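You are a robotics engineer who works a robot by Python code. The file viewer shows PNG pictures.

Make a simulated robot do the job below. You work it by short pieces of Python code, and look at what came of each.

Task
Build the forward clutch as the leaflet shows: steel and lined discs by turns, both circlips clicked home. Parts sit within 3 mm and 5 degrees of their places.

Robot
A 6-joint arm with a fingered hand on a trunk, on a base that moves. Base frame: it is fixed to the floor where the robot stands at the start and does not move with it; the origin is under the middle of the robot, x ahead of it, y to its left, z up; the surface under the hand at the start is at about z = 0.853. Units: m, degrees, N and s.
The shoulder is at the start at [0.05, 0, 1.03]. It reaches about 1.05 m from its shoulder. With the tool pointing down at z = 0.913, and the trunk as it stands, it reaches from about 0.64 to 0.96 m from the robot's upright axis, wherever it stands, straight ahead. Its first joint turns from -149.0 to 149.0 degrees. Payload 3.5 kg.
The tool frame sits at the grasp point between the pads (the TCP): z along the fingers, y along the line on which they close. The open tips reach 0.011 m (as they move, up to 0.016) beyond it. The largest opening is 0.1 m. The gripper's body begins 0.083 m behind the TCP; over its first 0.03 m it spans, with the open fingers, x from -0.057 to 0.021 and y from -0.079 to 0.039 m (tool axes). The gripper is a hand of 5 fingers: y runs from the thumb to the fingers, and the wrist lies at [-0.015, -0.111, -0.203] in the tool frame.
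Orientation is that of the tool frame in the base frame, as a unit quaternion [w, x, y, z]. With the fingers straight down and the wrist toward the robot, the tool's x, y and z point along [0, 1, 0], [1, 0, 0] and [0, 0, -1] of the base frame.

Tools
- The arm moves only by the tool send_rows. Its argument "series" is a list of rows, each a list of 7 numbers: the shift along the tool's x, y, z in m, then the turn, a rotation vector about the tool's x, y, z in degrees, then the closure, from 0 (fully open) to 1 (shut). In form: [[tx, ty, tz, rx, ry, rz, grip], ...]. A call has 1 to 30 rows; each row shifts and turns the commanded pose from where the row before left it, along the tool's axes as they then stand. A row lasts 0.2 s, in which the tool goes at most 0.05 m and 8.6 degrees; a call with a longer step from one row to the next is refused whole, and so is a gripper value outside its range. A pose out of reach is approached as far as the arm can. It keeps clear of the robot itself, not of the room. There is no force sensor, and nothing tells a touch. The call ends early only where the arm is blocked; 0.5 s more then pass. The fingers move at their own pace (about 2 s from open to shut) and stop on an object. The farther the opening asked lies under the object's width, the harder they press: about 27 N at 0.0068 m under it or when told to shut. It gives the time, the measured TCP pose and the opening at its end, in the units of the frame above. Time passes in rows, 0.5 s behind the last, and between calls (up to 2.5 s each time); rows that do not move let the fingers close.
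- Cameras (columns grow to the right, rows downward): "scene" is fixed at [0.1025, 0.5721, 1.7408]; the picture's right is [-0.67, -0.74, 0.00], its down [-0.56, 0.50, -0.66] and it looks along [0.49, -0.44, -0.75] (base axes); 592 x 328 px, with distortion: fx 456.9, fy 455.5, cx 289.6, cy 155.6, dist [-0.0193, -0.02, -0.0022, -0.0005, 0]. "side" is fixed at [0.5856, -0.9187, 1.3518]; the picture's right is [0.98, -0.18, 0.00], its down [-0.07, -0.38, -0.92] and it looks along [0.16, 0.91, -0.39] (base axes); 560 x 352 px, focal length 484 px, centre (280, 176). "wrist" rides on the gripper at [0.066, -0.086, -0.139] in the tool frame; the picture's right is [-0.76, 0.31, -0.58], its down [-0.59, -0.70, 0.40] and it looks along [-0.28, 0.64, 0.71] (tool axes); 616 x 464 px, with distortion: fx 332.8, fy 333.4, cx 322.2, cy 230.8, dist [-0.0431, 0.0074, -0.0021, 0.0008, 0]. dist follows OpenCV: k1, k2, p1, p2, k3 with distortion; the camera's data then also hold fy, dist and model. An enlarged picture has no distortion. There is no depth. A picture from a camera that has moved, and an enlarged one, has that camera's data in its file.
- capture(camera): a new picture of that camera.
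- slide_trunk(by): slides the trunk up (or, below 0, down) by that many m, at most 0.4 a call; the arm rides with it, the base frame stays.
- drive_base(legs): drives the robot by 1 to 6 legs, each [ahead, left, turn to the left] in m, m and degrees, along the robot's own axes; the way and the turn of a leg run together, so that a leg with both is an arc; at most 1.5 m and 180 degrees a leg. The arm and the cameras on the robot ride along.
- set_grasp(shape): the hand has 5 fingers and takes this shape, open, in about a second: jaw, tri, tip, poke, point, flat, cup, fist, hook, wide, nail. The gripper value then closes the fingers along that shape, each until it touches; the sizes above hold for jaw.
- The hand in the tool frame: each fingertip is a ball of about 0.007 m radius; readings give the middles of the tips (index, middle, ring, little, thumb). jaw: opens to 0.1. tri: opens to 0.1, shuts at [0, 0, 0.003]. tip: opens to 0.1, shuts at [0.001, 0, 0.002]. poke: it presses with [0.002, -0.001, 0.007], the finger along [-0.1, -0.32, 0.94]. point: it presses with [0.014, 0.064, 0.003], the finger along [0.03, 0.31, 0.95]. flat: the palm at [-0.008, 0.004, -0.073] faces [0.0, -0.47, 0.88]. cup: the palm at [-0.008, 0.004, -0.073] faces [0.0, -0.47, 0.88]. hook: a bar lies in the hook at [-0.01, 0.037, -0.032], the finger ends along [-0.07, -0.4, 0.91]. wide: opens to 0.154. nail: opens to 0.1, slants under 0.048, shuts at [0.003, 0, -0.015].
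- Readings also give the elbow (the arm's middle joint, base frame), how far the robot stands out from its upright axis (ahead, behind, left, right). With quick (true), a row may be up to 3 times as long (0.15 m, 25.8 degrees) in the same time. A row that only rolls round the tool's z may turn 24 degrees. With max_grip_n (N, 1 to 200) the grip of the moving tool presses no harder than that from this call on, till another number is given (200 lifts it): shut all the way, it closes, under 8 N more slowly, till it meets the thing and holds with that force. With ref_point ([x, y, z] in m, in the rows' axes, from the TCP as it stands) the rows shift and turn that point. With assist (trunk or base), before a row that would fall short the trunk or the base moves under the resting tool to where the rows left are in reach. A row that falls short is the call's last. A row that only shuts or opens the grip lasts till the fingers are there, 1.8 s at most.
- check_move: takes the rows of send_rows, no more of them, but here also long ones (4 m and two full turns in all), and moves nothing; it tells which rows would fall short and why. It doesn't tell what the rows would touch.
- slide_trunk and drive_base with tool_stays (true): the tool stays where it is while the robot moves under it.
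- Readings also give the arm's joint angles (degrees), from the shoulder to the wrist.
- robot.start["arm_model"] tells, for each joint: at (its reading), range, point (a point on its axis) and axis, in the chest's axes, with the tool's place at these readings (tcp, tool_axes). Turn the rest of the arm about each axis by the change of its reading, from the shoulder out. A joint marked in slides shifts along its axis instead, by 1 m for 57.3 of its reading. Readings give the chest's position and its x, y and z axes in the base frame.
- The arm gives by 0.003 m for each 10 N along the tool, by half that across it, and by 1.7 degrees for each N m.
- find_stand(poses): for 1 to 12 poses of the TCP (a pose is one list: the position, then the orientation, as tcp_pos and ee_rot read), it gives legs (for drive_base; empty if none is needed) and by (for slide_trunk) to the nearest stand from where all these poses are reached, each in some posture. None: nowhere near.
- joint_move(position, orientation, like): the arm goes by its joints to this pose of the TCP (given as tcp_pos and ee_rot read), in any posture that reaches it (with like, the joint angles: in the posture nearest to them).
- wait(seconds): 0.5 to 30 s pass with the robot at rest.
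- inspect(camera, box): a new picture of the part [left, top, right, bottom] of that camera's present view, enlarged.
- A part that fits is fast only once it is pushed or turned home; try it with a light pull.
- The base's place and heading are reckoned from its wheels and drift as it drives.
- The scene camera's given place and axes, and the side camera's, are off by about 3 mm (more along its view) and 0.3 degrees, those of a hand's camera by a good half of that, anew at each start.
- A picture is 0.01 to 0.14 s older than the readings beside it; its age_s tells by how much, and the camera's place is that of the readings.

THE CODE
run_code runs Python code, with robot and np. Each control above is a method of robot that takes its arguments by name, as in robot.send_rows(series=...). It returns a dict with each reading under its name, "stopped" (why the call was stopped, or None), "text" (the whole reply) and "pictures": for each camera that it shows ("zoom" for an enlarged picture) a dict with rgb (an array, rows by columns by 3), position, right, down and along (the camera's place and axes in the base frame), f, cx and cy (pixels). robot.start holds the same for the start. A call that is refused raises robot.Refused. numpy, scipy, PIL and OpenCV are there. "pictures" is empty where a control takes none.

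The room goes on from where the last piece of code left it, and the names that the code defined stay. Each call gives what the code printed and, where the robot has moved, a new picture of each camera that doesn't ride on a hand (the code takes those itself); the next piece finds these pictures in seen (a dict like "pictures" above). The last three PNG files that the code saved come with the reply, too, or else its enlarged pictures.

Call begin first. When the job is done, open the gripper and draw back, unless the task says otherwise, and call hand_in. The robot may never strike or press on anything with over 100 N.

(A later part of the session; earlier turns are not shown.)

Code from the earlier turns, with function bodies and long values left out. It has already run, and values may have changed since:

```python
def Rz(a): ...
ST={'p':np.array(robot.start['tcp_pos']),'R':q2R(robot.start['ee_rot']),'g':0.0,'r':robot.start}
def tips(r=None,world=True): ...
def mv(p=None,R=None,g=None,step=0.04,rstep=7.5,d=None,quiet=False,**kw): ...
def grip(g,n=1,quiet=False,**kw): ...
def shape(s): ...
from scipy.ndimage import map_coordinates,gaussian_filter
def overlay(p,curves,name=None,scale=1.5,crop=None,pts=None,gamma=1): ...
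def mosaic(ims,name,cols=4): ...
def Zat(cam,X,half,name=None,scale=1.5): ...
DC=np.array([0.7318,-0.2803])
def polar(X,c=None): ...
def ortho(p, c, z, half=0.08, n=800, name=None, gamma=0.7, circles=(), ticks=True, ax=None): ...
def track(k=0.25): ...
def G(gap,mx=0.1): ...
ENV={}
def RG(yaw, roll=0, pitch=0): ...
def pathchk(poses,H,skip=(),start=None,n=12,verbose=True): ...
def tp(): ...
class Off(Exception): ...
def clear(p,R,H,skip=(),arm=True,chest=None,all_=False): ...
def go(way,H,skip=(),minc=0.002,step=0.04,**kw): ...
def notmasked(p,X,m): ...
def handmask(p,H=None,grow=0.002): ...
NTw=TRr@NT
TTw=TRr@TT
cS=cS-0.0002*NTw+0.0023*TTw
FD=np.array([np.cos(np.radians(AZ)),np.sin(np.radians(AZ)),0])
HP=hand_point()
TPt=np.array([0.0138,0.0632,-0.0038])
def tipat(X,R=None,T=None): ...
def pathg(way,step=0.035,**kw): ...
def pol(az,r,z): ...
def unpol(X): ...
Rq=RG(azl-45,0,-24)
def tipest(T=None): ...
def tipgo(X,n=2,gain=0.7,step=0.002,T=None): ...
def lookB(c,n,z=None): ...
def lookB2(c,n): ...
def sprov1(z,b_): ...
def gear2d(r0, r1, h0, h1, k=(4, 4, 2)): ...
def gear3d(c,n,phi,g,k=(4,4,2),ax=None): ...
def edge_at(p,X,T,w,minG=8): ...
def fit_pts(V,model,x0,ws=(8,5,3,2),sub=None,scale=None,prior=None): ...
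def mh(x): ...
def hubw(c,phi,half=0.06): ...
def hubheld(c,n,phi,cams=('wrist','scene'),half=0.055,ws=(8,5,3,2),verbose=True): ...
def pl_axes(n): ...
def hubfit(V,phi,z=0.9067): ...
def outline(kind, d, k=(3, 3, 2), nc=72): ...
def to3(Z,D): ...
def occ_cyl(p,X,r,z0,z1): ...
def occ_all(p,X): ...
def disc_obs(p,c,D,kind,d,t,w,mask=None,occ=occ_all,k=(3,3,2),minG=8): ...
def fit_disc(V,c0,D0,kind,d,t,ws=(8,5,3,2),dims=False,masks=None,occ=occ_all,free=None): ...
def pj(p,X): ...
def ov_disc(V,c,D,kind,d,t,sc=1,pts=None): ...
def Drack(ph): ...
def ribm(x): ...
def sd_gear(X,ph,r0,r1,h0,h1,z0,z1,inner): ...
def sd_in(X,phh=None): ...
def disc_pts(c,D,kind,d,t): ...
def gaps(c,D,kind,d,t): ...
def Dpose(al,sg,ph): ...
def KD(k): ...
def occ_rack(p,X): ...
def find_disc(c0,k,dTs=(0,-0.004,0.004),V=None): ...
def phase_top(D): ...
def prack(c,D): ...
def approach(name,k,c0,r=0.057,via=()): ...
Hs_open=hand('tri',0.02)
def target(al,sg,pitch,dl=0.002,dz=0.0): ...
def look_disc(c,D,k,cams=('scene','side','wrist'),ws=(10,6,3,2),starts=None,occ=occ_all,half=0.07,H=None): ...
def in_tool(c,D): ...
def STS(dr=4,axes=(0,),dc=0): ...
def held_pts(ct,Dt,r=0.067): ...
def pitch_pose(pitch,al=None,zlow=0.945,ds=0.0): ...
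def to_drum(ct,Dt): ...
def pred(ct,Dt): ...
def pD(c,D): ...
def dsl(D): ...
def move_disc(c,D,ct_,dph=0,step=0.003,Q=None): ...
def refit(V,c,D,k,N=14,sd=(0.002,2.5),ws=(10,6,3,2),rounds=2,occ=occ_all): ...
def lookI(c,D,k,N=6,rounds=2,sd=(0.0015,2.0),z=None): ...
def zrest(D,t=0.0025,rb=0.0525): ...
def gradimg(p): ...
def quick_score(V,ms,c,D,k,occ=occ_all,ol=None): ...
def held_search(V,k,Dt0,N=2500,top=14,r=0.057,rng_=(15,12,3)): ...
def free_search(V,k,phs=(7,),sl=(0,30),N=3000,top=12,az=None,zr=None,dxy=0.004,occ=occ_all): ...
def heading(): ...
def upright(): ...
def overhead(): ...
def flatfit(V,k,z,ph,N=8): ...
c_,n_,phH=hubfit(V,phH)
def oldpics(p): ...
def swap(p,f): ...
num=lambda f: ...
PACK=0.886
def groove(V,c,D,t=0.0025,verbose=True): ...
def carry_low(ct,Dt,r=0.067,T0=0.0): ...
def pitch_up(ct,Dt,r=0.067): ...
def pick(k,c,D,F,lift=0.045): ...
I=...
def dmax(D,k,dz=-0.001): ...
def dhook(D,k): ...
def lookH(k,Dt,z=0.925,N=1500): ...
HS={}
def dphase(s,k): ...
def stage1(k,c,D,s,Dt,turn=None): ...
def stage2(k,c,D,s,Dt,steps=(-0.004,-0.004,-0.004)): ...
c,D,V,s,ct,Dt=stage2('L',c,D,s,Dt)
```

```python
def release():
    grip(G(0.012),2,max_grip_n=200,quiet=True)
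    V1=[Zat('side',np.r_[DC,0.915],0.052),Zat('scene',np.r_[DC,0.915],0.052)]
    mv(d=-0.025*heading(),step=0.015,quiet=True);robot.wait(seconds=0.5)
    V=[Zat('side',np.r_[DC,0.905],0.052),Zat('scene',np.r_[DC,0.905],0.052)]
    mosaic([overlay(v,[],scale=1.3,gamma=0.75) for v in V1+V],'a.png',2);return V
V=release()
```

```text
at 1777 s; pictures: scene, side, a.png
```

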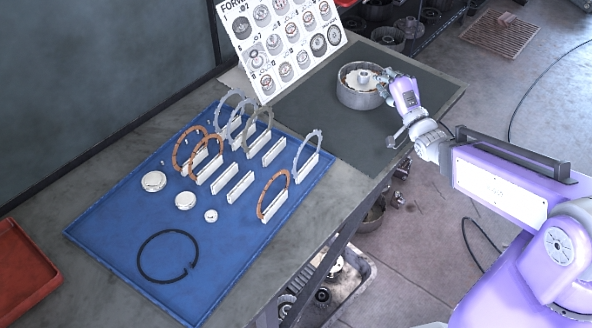

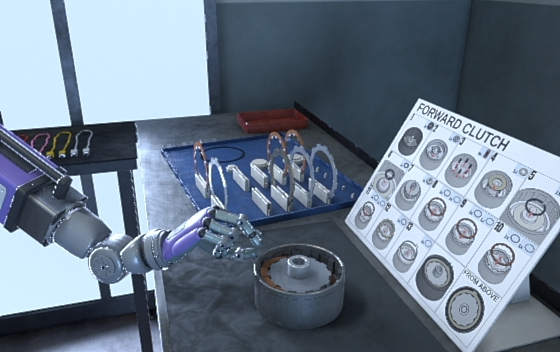

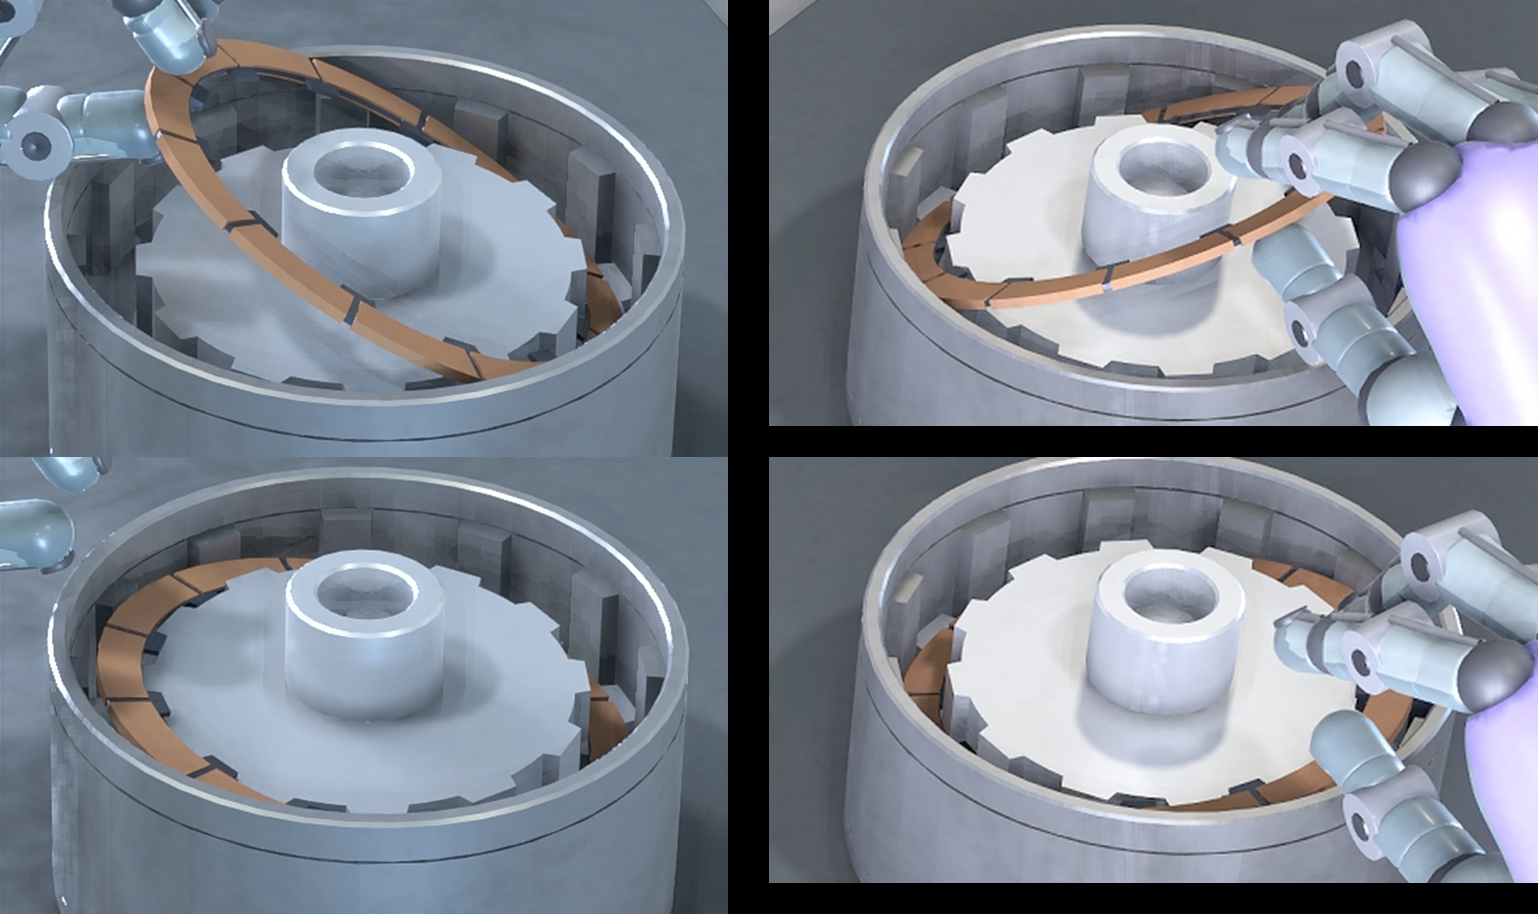

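```python
upright();V=overhead()
c,D=free_search(V,'L',phs=(6.4,),sl=(7,13),az=(-45,25),zr=(-0.023,-0.017),N=2500,dxy=0.002);dp=groove(V,c,D);c_,n_,phH=hubfit(V,phH)
mosaic(ov_disc(V[1:2],c,D,*KD('L'),sc=1.5)+[ortho(V[1],DC,0.907,0.075,n=900)],'a.png',2)
```

```text
path clearance (0.0198, 'wall', (0, -16, 3), array([ 0.663, -0.258,  0.962])) IK bad [] 0 end q [ 23.5  97.    0.    8.6  -0.  -60.1   0. ]
path clearance (0.0394, 'wall', (-9, 13, 4), array([ 0.715, -0.345,  0.975])) IK bad [] 0 end q [ 29.2  91.1   0.   14.2   5.  -76.9 -19.8]
rim fix [ 0.5 -0.6 -0.6] 269 [132, 132, 131, 130, 130] s,l,z [  0.2  -0.3 899.3] slope 11.6 toward 7.1 phase 7.1
     {'wall': 5.18, 'rib': 0.79, 'hub': -0.25, 'pack': -0.44}
grooves [(-0.75, 1.5), (0.0, 10.8), (0.25, 1.1)] -> 0.0
hub 224 phase -8.6 ring s,l,z [ -0.4  -0.6 906.6] slope -0.0 side tilt 0.1
at 1784 s; pictures: scene, side, a.png
```

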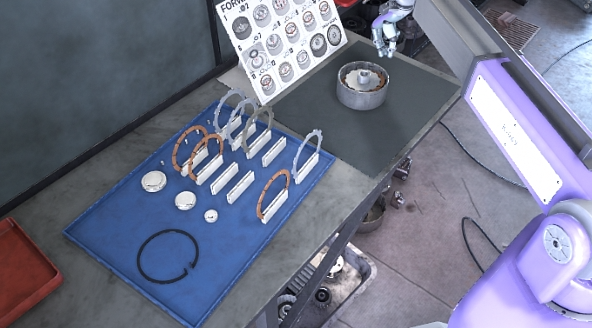

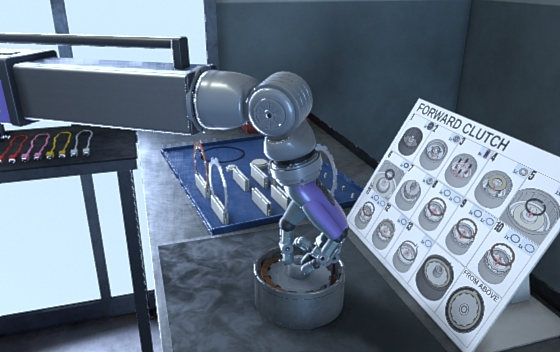

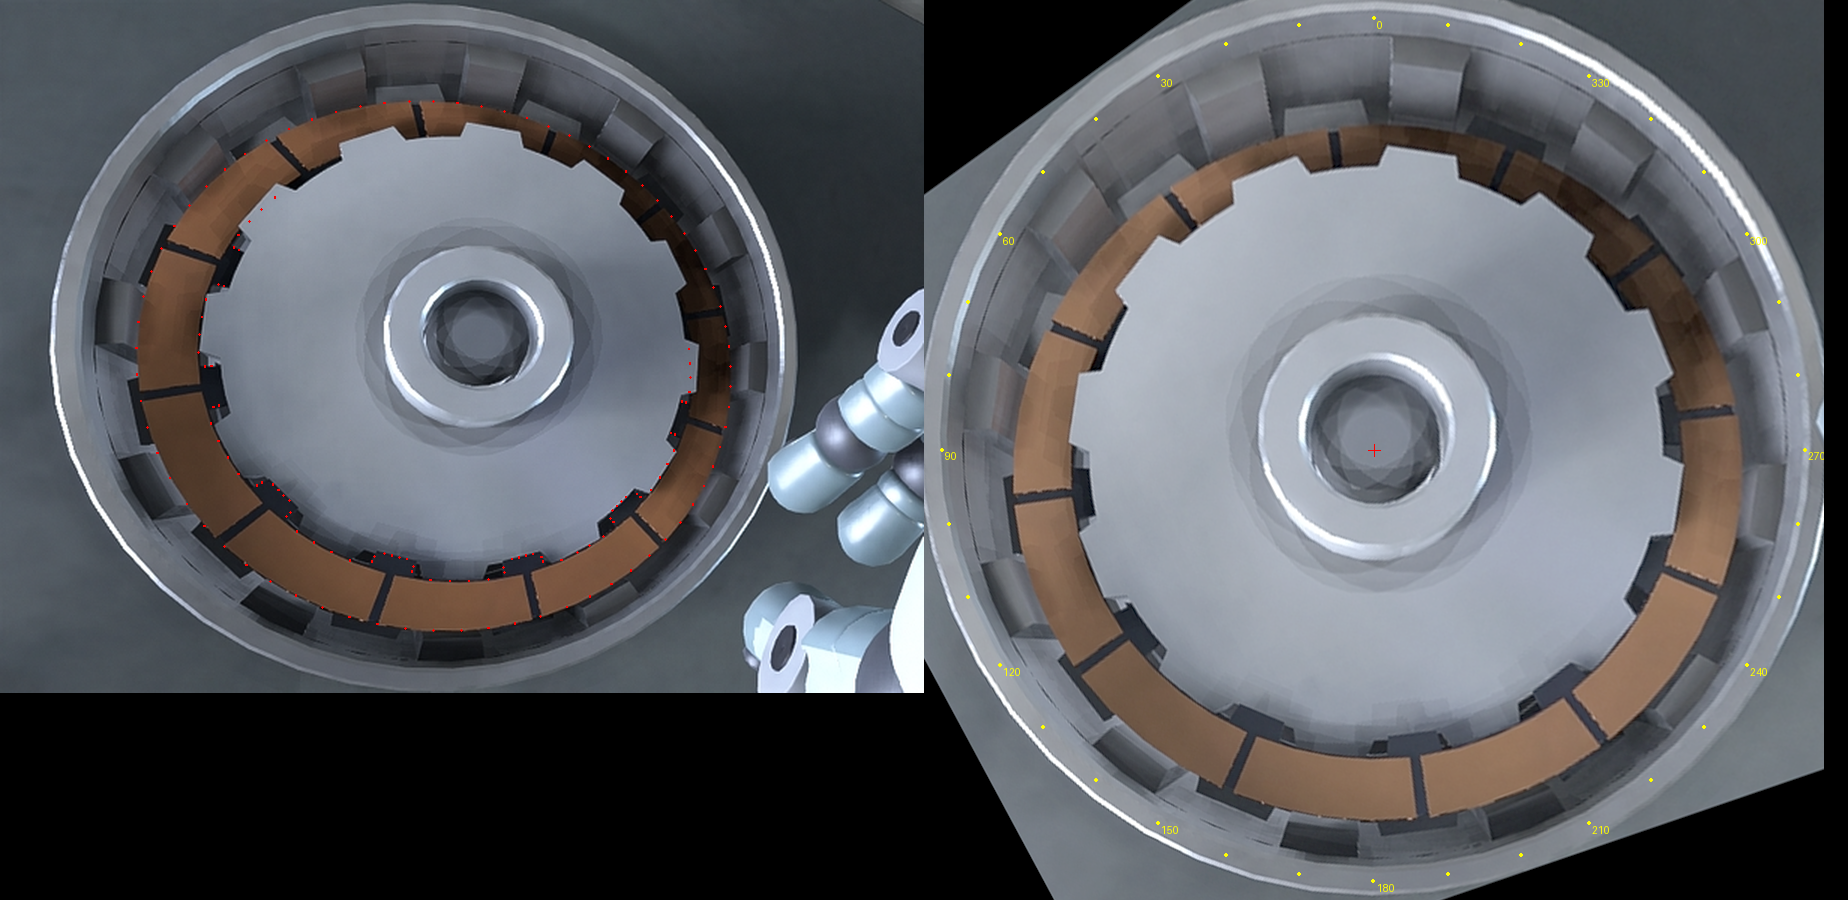

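```python
print(TPt)
def point_ready(az,r=0.058,R=None,z=0.935):
    global Rq
    Rq=RG(-20,0,-20) if R is None else R
    p0=ST['p'].copy();mv(np.r_[p0[:2],max(p0[2],1.01)],quiet=True);shape('point');grip(1,2,quiet=True,max_grip_n=200);tp()
    p,_=tipat(pol(az,r,z));print(clear(tipat(pol(az,r,0.912))[0],Rq,HP[HP[:,2]<-0.012],all_=True))
    go([(np.r_[p[:2],1.0],Rq),(p,Rq)],HP,minc=0.004,step=0.025);track();robot.wait(seconds=0.5)
point_ready(187)
def ztop(c,D,X,t=0.0025): n=D[:,2];return c[2]-((X[:2]-c[:2])@n[:2])/n[2]+t/2/n[2]
X=pol(187,0.058,0.9);zc=ztop(c,D,X)+0.0064/D[2,2];print('touch at',zc)
e=tipgo(np.r_[X[:2],zc+0.003],n=3);print(polar(e))
V=[Zat('side',np.r_[X[:2],0.915],0.025),Zat('scene',np.r_[X[:2],0.915],0.025),Zat('wrist',np.r_[X[:2],0.915],0.03)]
mosaic([overlay(v,[],scale=1,pts=e[None]) for v in V],'a.png',3)
```

```text
[ 0.0138  0.0632 -0.0038]
1791.9 gap 0.0933 idx [13.9 61.9 -3. ] thumb [ 17.4  29.4 -24.2] mid [-10.4 -19.1 -45.4]
[(0.0038, 'wall', (12, 58, -18)), (0.0112, 'ribs', (12, 58, -18)), (0.0144, 'hubD', (12, 58, -18)), (0.0314, 'retainer', (12, 58, -18))]
path clearance (0.011, 'wall', (14, 63, -4), array([ 0.612, -0.28 ,  0.953])) IK bad [] 0 end q [ 28.3  89.1   0.    6.6   2.5 -72.3  -8.7]
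touch at 0.9189829537420642
[   0.0591 -173.6838    0.9219]
at 1798 s; pictures: scene, side, a.png
```

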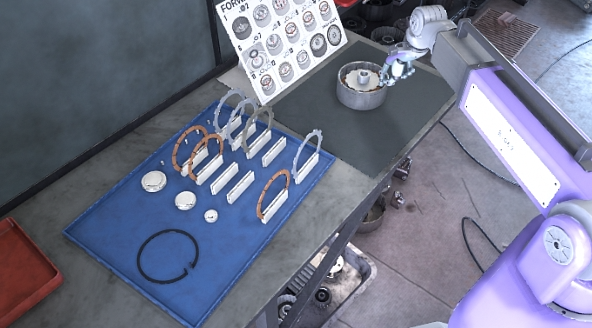

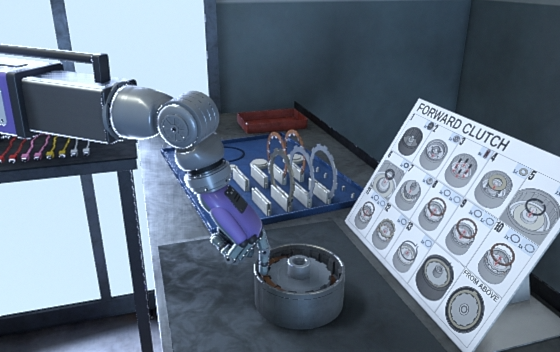

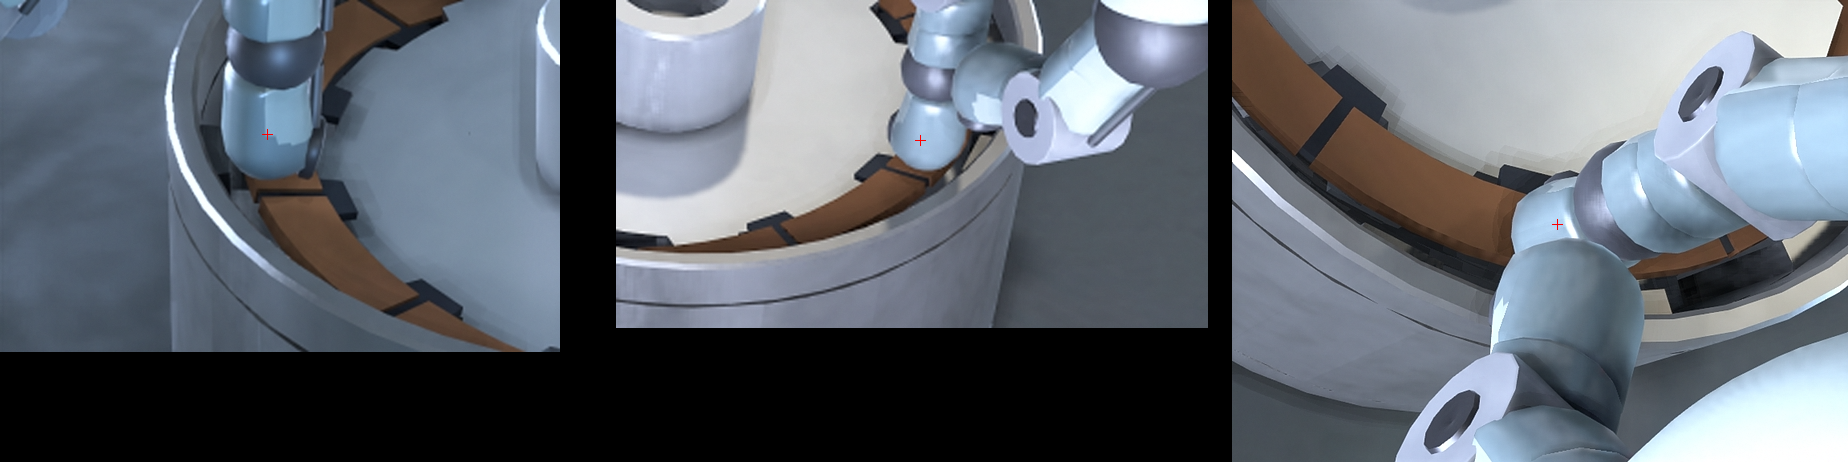

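```python
def orange(V,az,zs=None,r=0.0575):
    # quick look: pictures of the drum from both fixed cameras
    return [Zat('side',np.r_[DC,0.905],0.045),Zat('scene',np.r_[DC,0.905],0.045)]
ur=lambda az:np.array([np.cos(np.radians(az)),np.sin(np.radians(az)),0])
I=[]
mv(d=-0.0022*ur(187),step=0.002,quiet=True);print(polar(tipest()))
mv(d=[0,0,-0.0045],step=0.0015,quiet=True);print(polar(tipest()),ST['p'][2]-ST['mp'][2]);I+=orange(V,187)
mv(d=0.002*ur(187)-[0,0,0.001],step=0.001,quiet=True);print(polar(tipest()),ST['p'][2]-ST['mp'][2]);I+=orange(V,187)
mosaic([overlay(v,[],scale=1.3,gamma=0.75) for v in I],'a.png',2)
```

```text
[   0.0556 -174.1037    0.9212]
[   0.055  -174.9856    0.917 ] 0.0005418208915037859
[   0.0565 -173.0322    0.9178] -0.0015581791084962049
at 1800 s; pictures: scene, side, a.png
```

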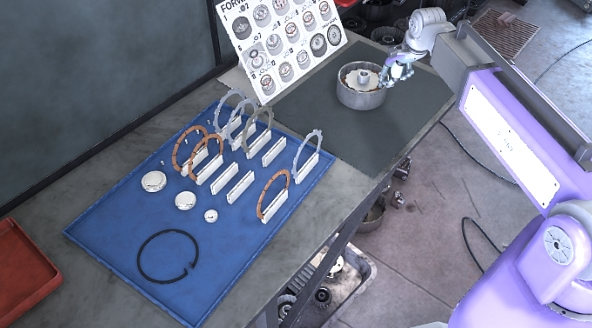

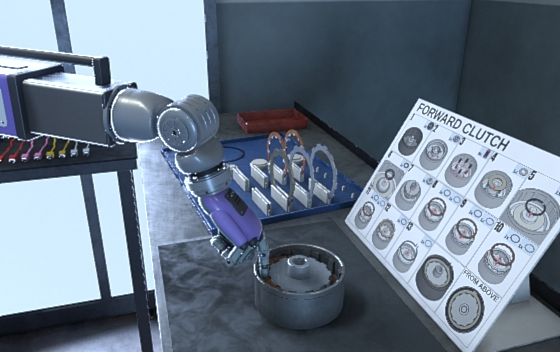

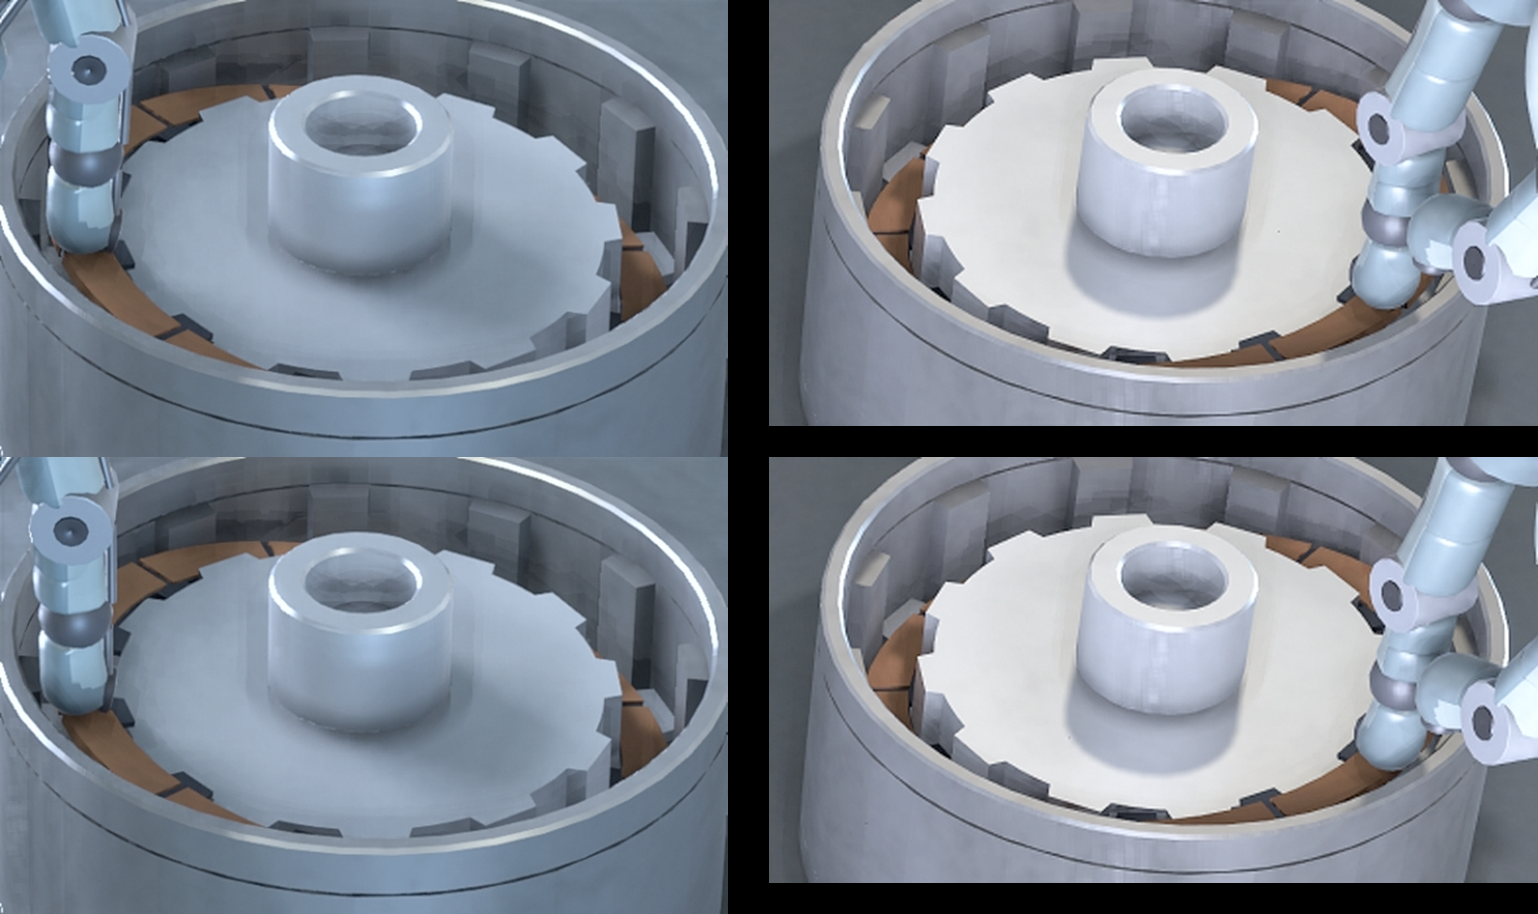

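```python
I=[]
mv(d=0.0015*ur(187)-[0,0,0.0005],step=0.001,quiet=True);print(polar(tipest()),ST['p'][2]-ST['mp'][2]);I+=orange(V,187)
mv(d=0.001*ur(187)-[0,0,0.0015],step=0.001,quiet=True);print(polar(tipest()),ST['p'][2]-ST['mp'][2]);I+=orange(V,187);tp()
mosaic([overlay(v,[],scale=1.3,gamma=0.75) for v in I],'a.png',2)
```

```text
[   0.0598 -174.109     0.9167] -0.000258179108496126
[   0.0607 -173.2167    0.9145] -0.00015817910849613703
1802.2 gap 0.0929 idx [13.7 62.5 -3.4] thumb [ 17.4  29.4 -24.2] mid [-10.4 -19.1 -45.4]
at 1802 s; pictures: scene, side, a.png
```

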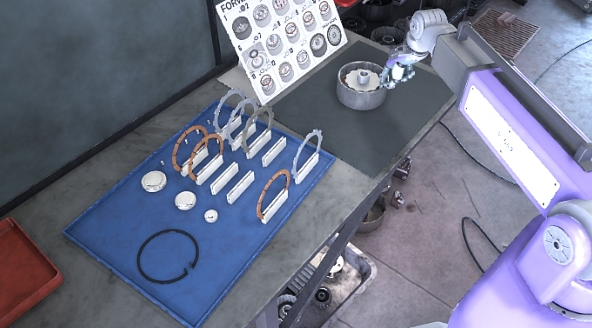

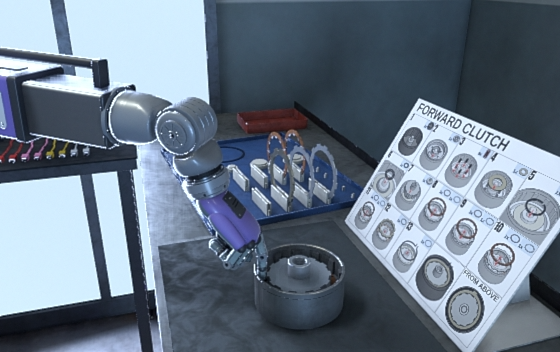

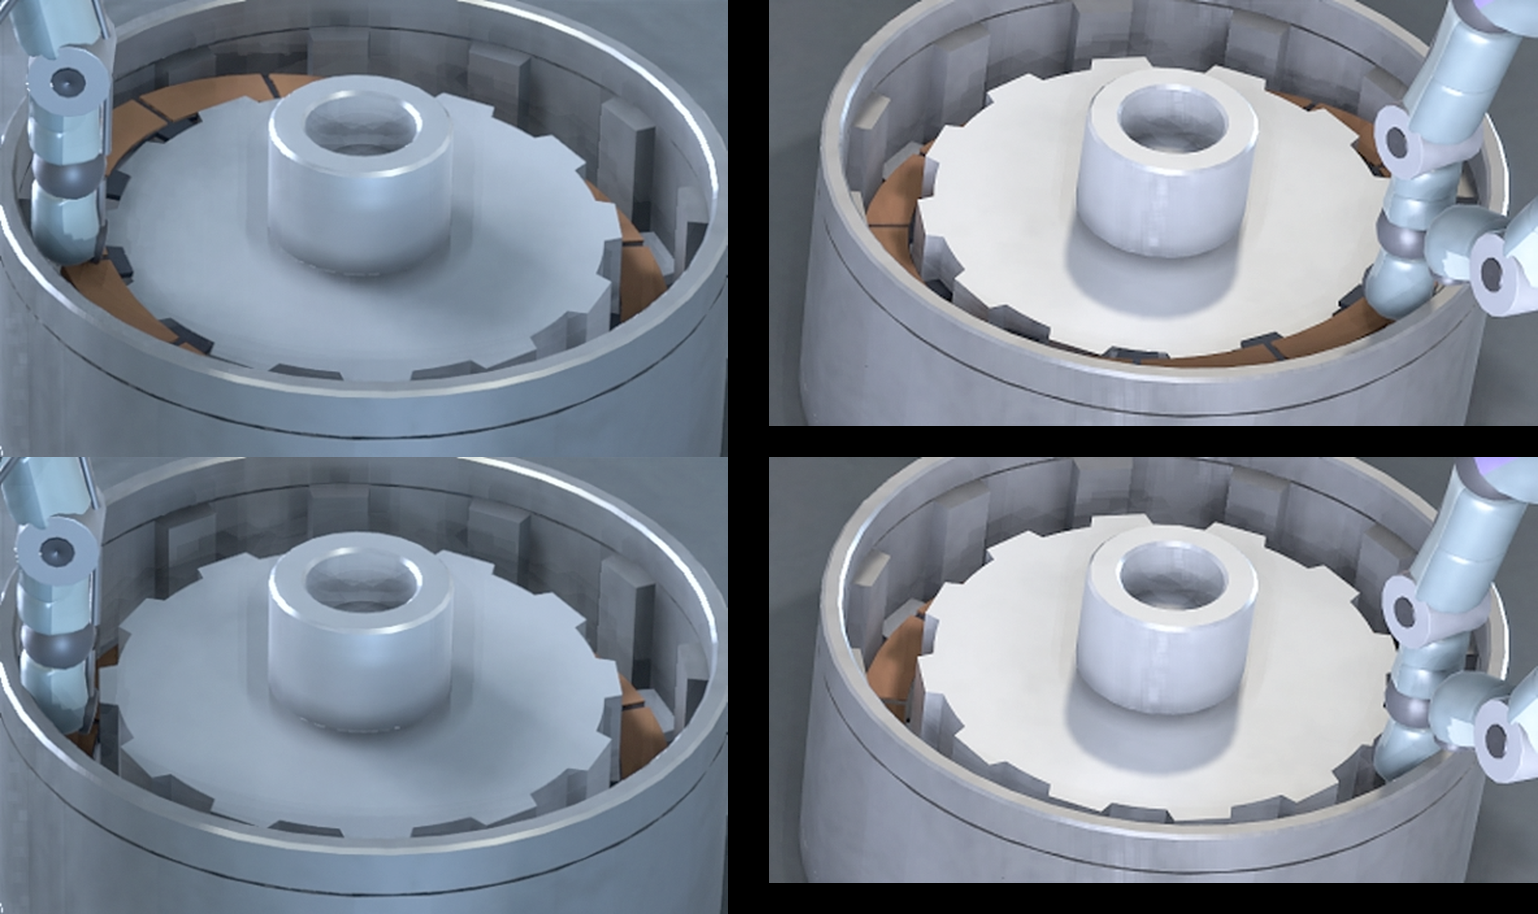

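```python
def point_done(az):
    mv(d=np.array([0,0,0.006])-0.002*ur(az),step=0.003,quiet=True);mv(d=[0,0,0.03],step=0.01,quiet=True);mv(np.r_[ST['p'][:2],1.01],quiet=True);track();shape('tri');grip(G(0.022),2,quiet=True,max_grip_n=200)
point_done(187);V=overhead();c,D=flatfit(V,'L',PACK+0.00125,7);dp=groove(V,c,D);c_,n_,phH=hubfit(V,phH)
mosaic(ov_disc(V[1:2],c,D,*KD('L'),sc=1.5)+[overlay(V[0],[],scale=1.5,gamma=0.7)],'a.png',2)
```

```text
path clearance (0.0377, 'wall', (-7, 18, 4), array([ 0.715, -0.345,  0.975])) IK bad [] 0 end q [ 29.2  91.1   0.   14.2   5.  -76.9 -19.7]
rim fix [ 1.2  0.2 -0.9] 278 [77, 76, 76, 75, 75] s,l,z [ -1.1  -0.1 887.2] slope 0.4 toward 110.8 phase 4.0
grooves [(1.0, 0.1), (3.0, 9.3), (-11.25, 0.0)] -> 3.0
hub 273 phase -8.4 ring s,l,z [ -0.6  -0.5 906.7] slope -0.1 side tilt 0.0
at 1811 s; pictures: scene, side, a.png
```

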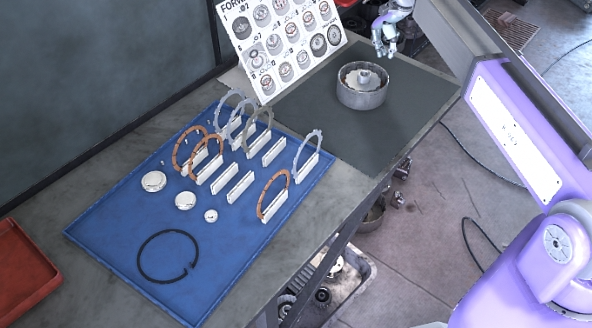

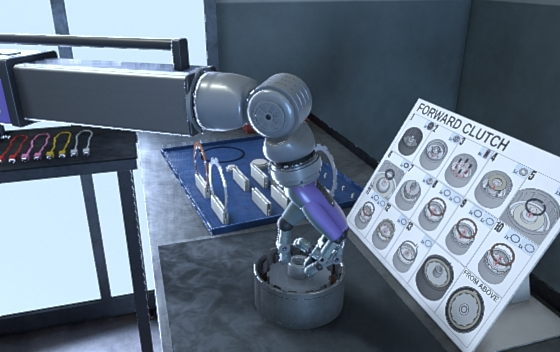

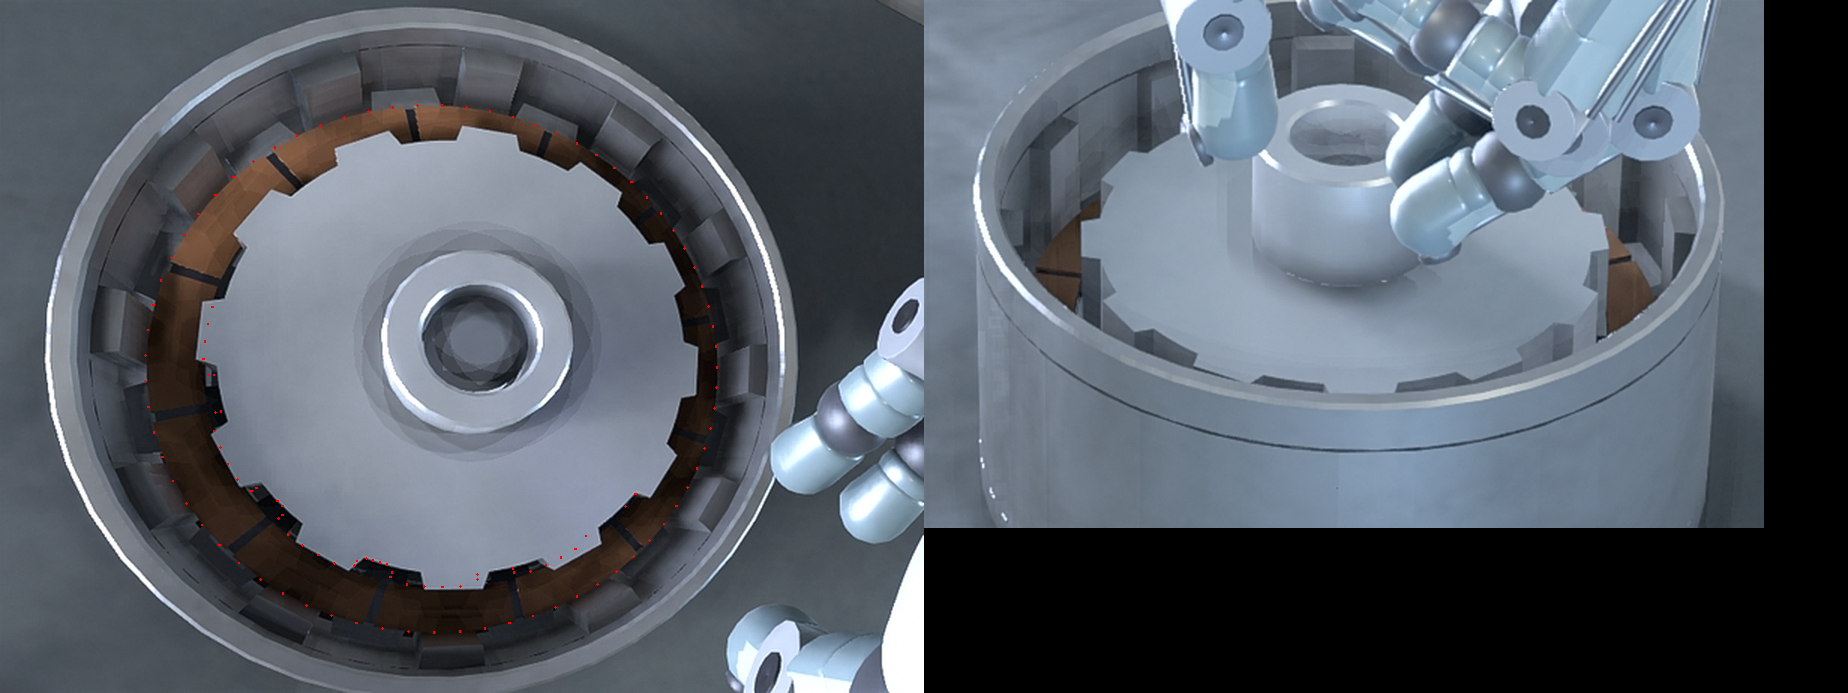

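```python
PACK=0.8885
def leave_drum(y=0.0,x=0.70):
    mv(np.array([0.72,-0.33,1.05]),RG(-20,0,0),quiet=True);mv(np.array([x,y,1.08]),RG(5,0,0),quiet=True);track();robot.wait(seconds=0.5)
def fetch(name,k,N,T,F,r=0.0568,y=-0.1):
    leave_drum(y)
    c,D,V=approach(name,k,np.r_[(cS+N*NTw+T*TTw)[:2],0.9175 if k=='L' else 0.9215],r=r)
    T_=tips()[[0,1,4]];off=((T_[0]+T_[1])/4+T_[2]/2-c)@D[:,2];rad=np.linalg.norm(np.cross(T_-c,D[:,2]),axis=1).mean();print('off',round(off*1e3,1),'rad',round(rad*1e3,1))
    d=np.zeros(3)
    if abs(off)>0.0007: d-=off*0.8*D[:,2]
    if abs(rad-r-0.0003)>0.0008: d[2]-=(rad-r-0.0003)*0.8
    if d.any(): mv(d=d,quiet=True)
    c,D,V,ct,Dt=pick(k,c,D,F);I=ov_disc(V,c,D,*KD(k),sc=1.3)
    if not(abs(ct[2]-0.0595)<0.004 and c[2]>0.95): mosaic(I,'a.png',2);raise Off('pick')
    ENV.pop(name,None);return c,D,ct,Dt,I
def over_drum(k,ct,Dt,I):
    r=0.0625 if k=='L' else 0.067
    if k=='L': carry_low(ct,Dt,r)
    else: to_drum(ct,Dt)
    pitch_up(ct,Dt,r);c,D=pred(ct,Dt);V=[Zat('side',c,0.06),Zat('scene',c,0.06)];c,D,sc=held_search(V,k,Dt,N=2000,top=12)
    if k=='L': D=D@Rz(groove(V,c,D))
    s=pD(c,D);ct,Dt=in_tool(c,D);mosaic(I+ov_disc(V,c,D,*KD(k),sc=1.3),'a.png',2);return c,D,V,s,ct,Dt
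c,D,ct,Dt,I=fetch('S3','S',0.05,-0.142,20)
c,D,V,s,ct,Dt=over_drum('S',ct,Dt,I);print(dphase(s,'S'))
```

```text
[182, 181, 180, 180, 179, 179] N,T [  50.2 -143.3] z 0.9221 yaw 0.1 lean 0.2 top at tooth + -0.0
path clearance (0.0277, 'E', (0, -19, 3), array([0.816, 0.091, 1.012])) IK bad [] 0 end q [ -4.3  92.1   0.   10.5   6.9 -55.6 -11.4]
fine err mm [-0.1 -0.6 -0.2] rot [-0.06  0.08 -0.33]
tips off plane [ 17.2  17.7 -19.6] radius [57.  57.  57.4]
off -1.1 rad 57.1
1823.8 gap 0.0 idx [6.8 5.3 1.5] thumb [ 0.  -5.1  1.6] mid [-7.   4.9  3. ]
[221, 221, 221, 221, 220] N,T [  50.1 -146. ] z 0.968 yaw -2.9 lean -0.1 top at tooth + 0.5
   in tool c [-1.5 -0.3 58.7] twist -2.6 droop 0.0 tips off plane [ 5.6  5.7 -5.4] radius [58.2 56.7 56.8]
path clearance (0.0156, 'E', (53, 2, 98), array([ 0.801, -0.036,  1.048])) IK bad [] 0 end q [ 23.6  97.6   0.    8.6   0.1 -60.5  -0.1]
path clearance (0.0181, 'bossD', (-8, -1, 125), array([ 0.729, -0.279,  1.072])) IK bad [] 0 end q [23.5 64.7  0.   3.   0.  42.3 -0. ]
[173, 173, 173, 173, 173] s,l,z [ 26.6   0.4 972.3] slope 27.2 toward -7.9 phase 10.3
   in tool c [ 2.2 -7.7 60.6] twist 6.9 droop 6.3 tips off plane [ 5.4  4.6 -5.6] radius [60.6 59.  56.9]
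-3.3462416043864494
at 1835 s; pictures: scene, side, a.png
```

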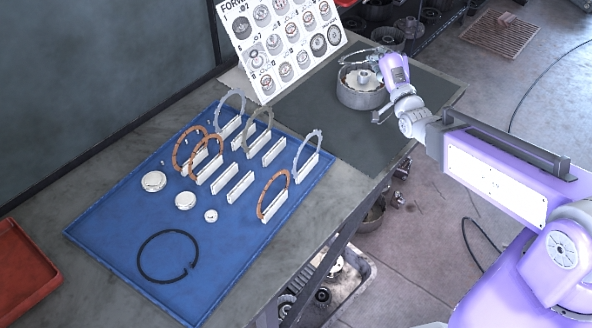

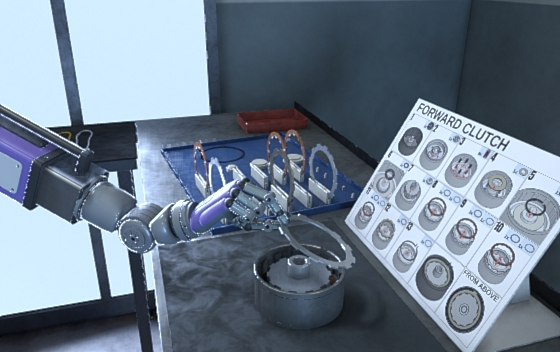

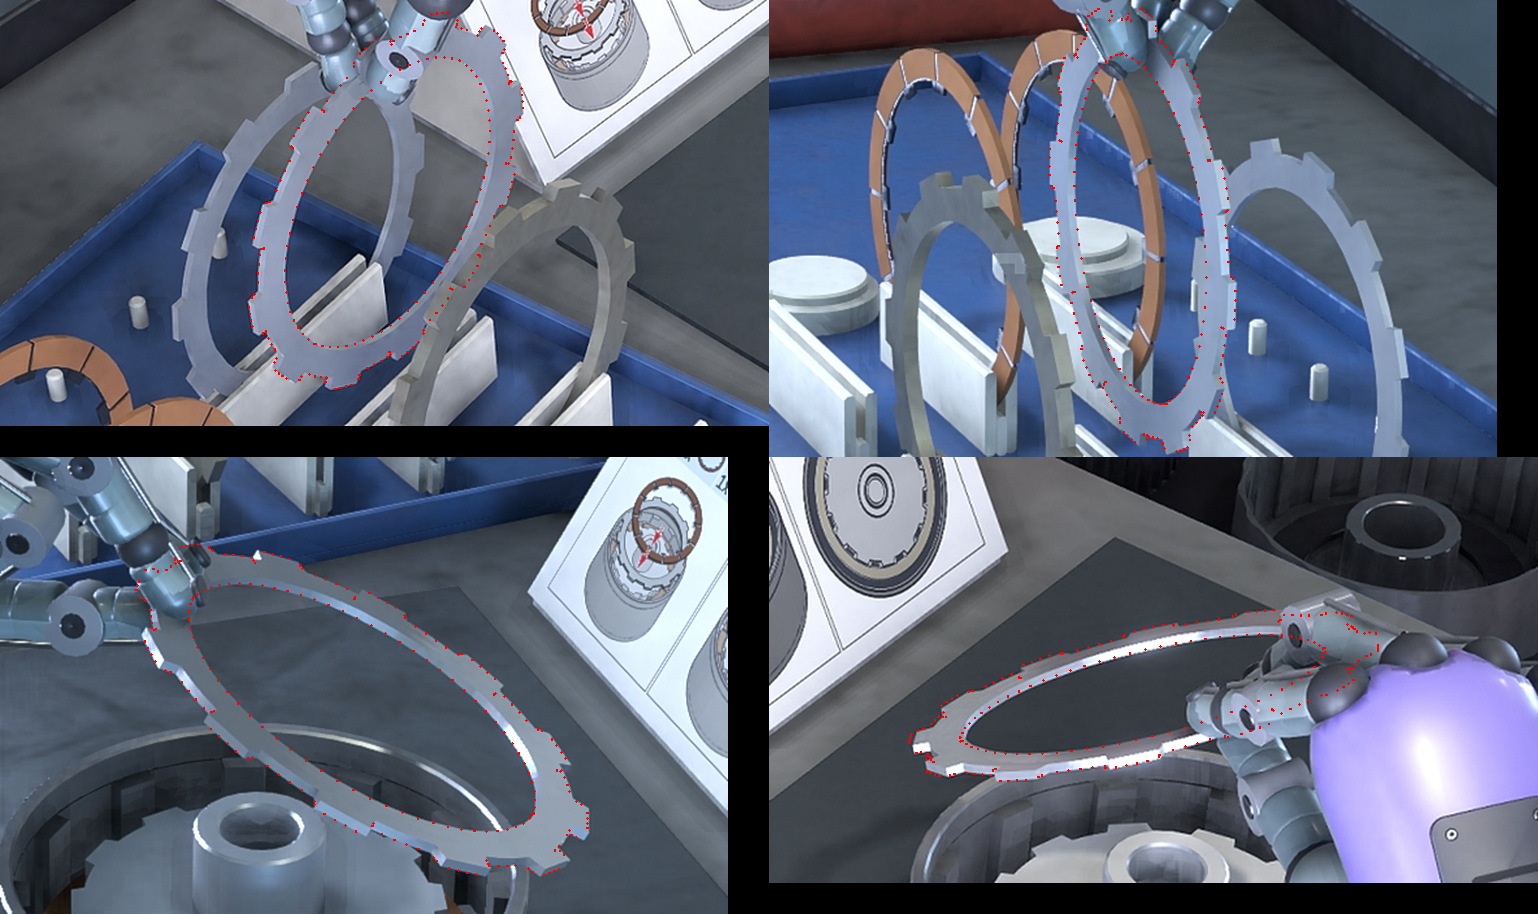

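```python
c,D,V,s,ct,Dt=stage1('S',c,D,s,Dt);I=ov_disc(V,c,D,*KD('S'),sc=1.3)
if HS['sc']>100:
    c,D,V,s,ct,Dt=stage2('S',c,D,s,Dt,steps=(-0.004,-0.004,-0.003,-0.003));I+=ov_disc(V,c,D,*KD('S'),sc=1.3)
mosaic(I,'a.png',2)
```

```text
[175, 175, 175, 175, 174] s,l,z [  3.3   0.2 956.5] slope 24.6 toward -29.0 phase 4.0
     {'wall': 9.52, 'rib': 18.57, 'hub': 24.12, 'pack': 39.0}   in tool c [ 0.9 -4.2 61.5] twist -0.9 droop 4.4 tips off plane [ 3.6  3.4 -6.9] radius [61.3 59.6 58.2]
[189, 189, 189, 189, 189] s,l,z [  0.5  -0.2 940.7] slope 24.8 toward -30.7 phase 6.3
     {'wall': 3.93, 'rib': 4.78, 'hub': 8.69, 'pack': 23.0}   in tool c [-0.6 -4.4 61. ] twist -2.3 droop 4.8 tips off plane [ 3.8  4.2 -7.1] radius [61.5 59.1 57.7]
[167, 166, 166, 166, 166] s,l,z [  3.3   1.  935.9] slope 24.9 toward -30.5 phase 6.8
     {'wall': 0.64, 'rib': 2.06, 'hub': 5.96, 'pack': 18.01}   in tool c [ 0.6 -4.  60.4] twist -2.5 droop 4.7 tips off plane [ 4.1  4.  -7.3] radius [59.8 58.6 57.1]
hook 0.00431626807106066 max 0.00425
[167, 166, 165, 165, 165] s,l,z [  3.7  -0.7 930.9] slope 26.4 toward -37.5 phase 5.6
     {'wall': 0.63, 'rib': 1.35, 'hub': -0.26, 'pack': 11.71}   in tool c [-0.2 -4.5 61.4] twist -5.7 droop 5.7 tips off plane [ 3.2  3.8 -7. ] radius [59.9 59.5 57.7]
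      over rest -0.3 thumb room (0.0084, 'wall', (0, -28, -17))
[140, 139, 139, 139, 93] s,l,z [  4.3  -0.5 926.1] slope 26.5 toward -35.9 phase 6.8
     {'wall': -0.24, 'rib': 0.57, 'hub': -0.64, 'pack': 6.76}   in tool c [ 1.9 -5.5 60.6] twist -5.5 droop 5.9 tips off plane [ 4.3  4.4 -5.9] radius [59.  58.3 57. ]
      over rest -5.2 thumb room (0.0041, 'wall', (0, -28, -17))
at 1843 s; pictures: scene, side, a.png
```

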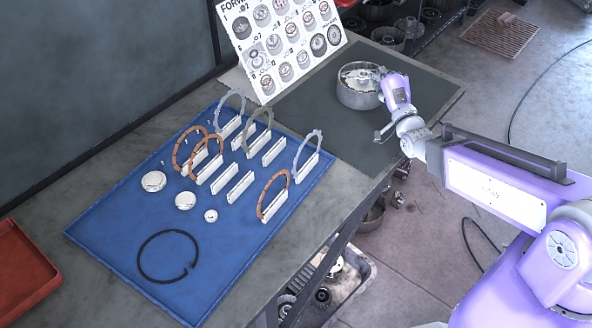

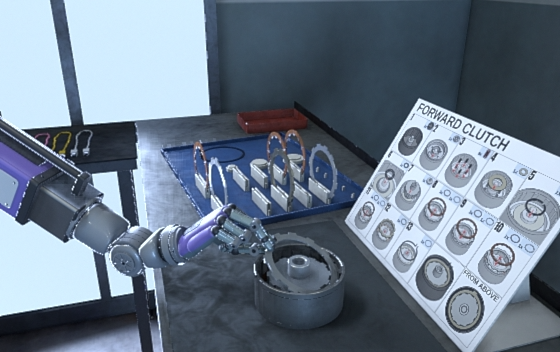

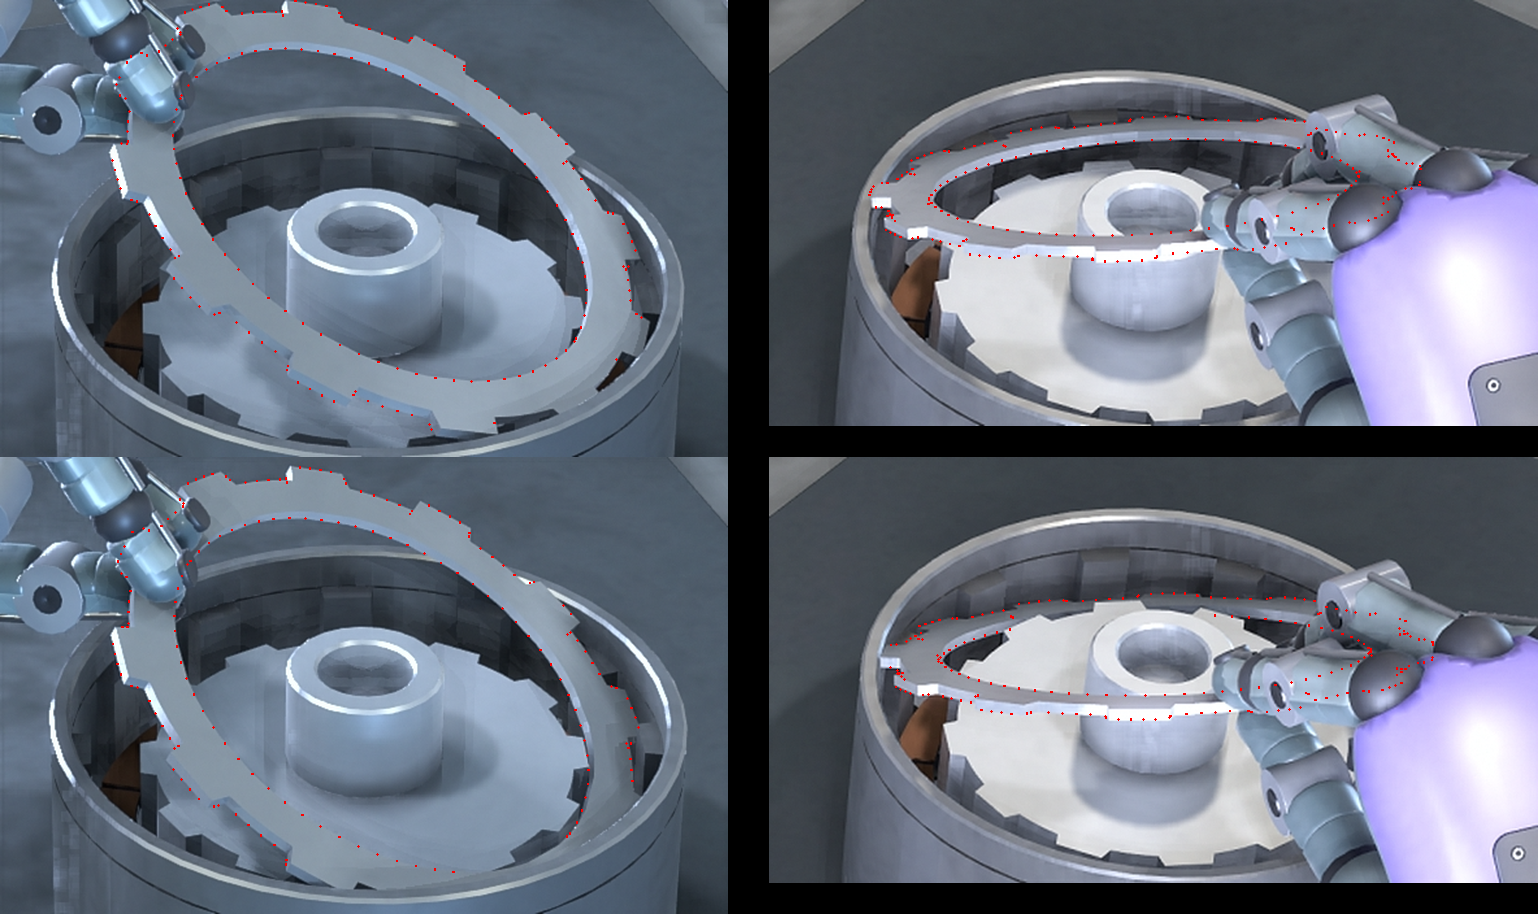

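```python
V=release()
```

```text
at 1846 s; pictures: scene, side, a.png
```

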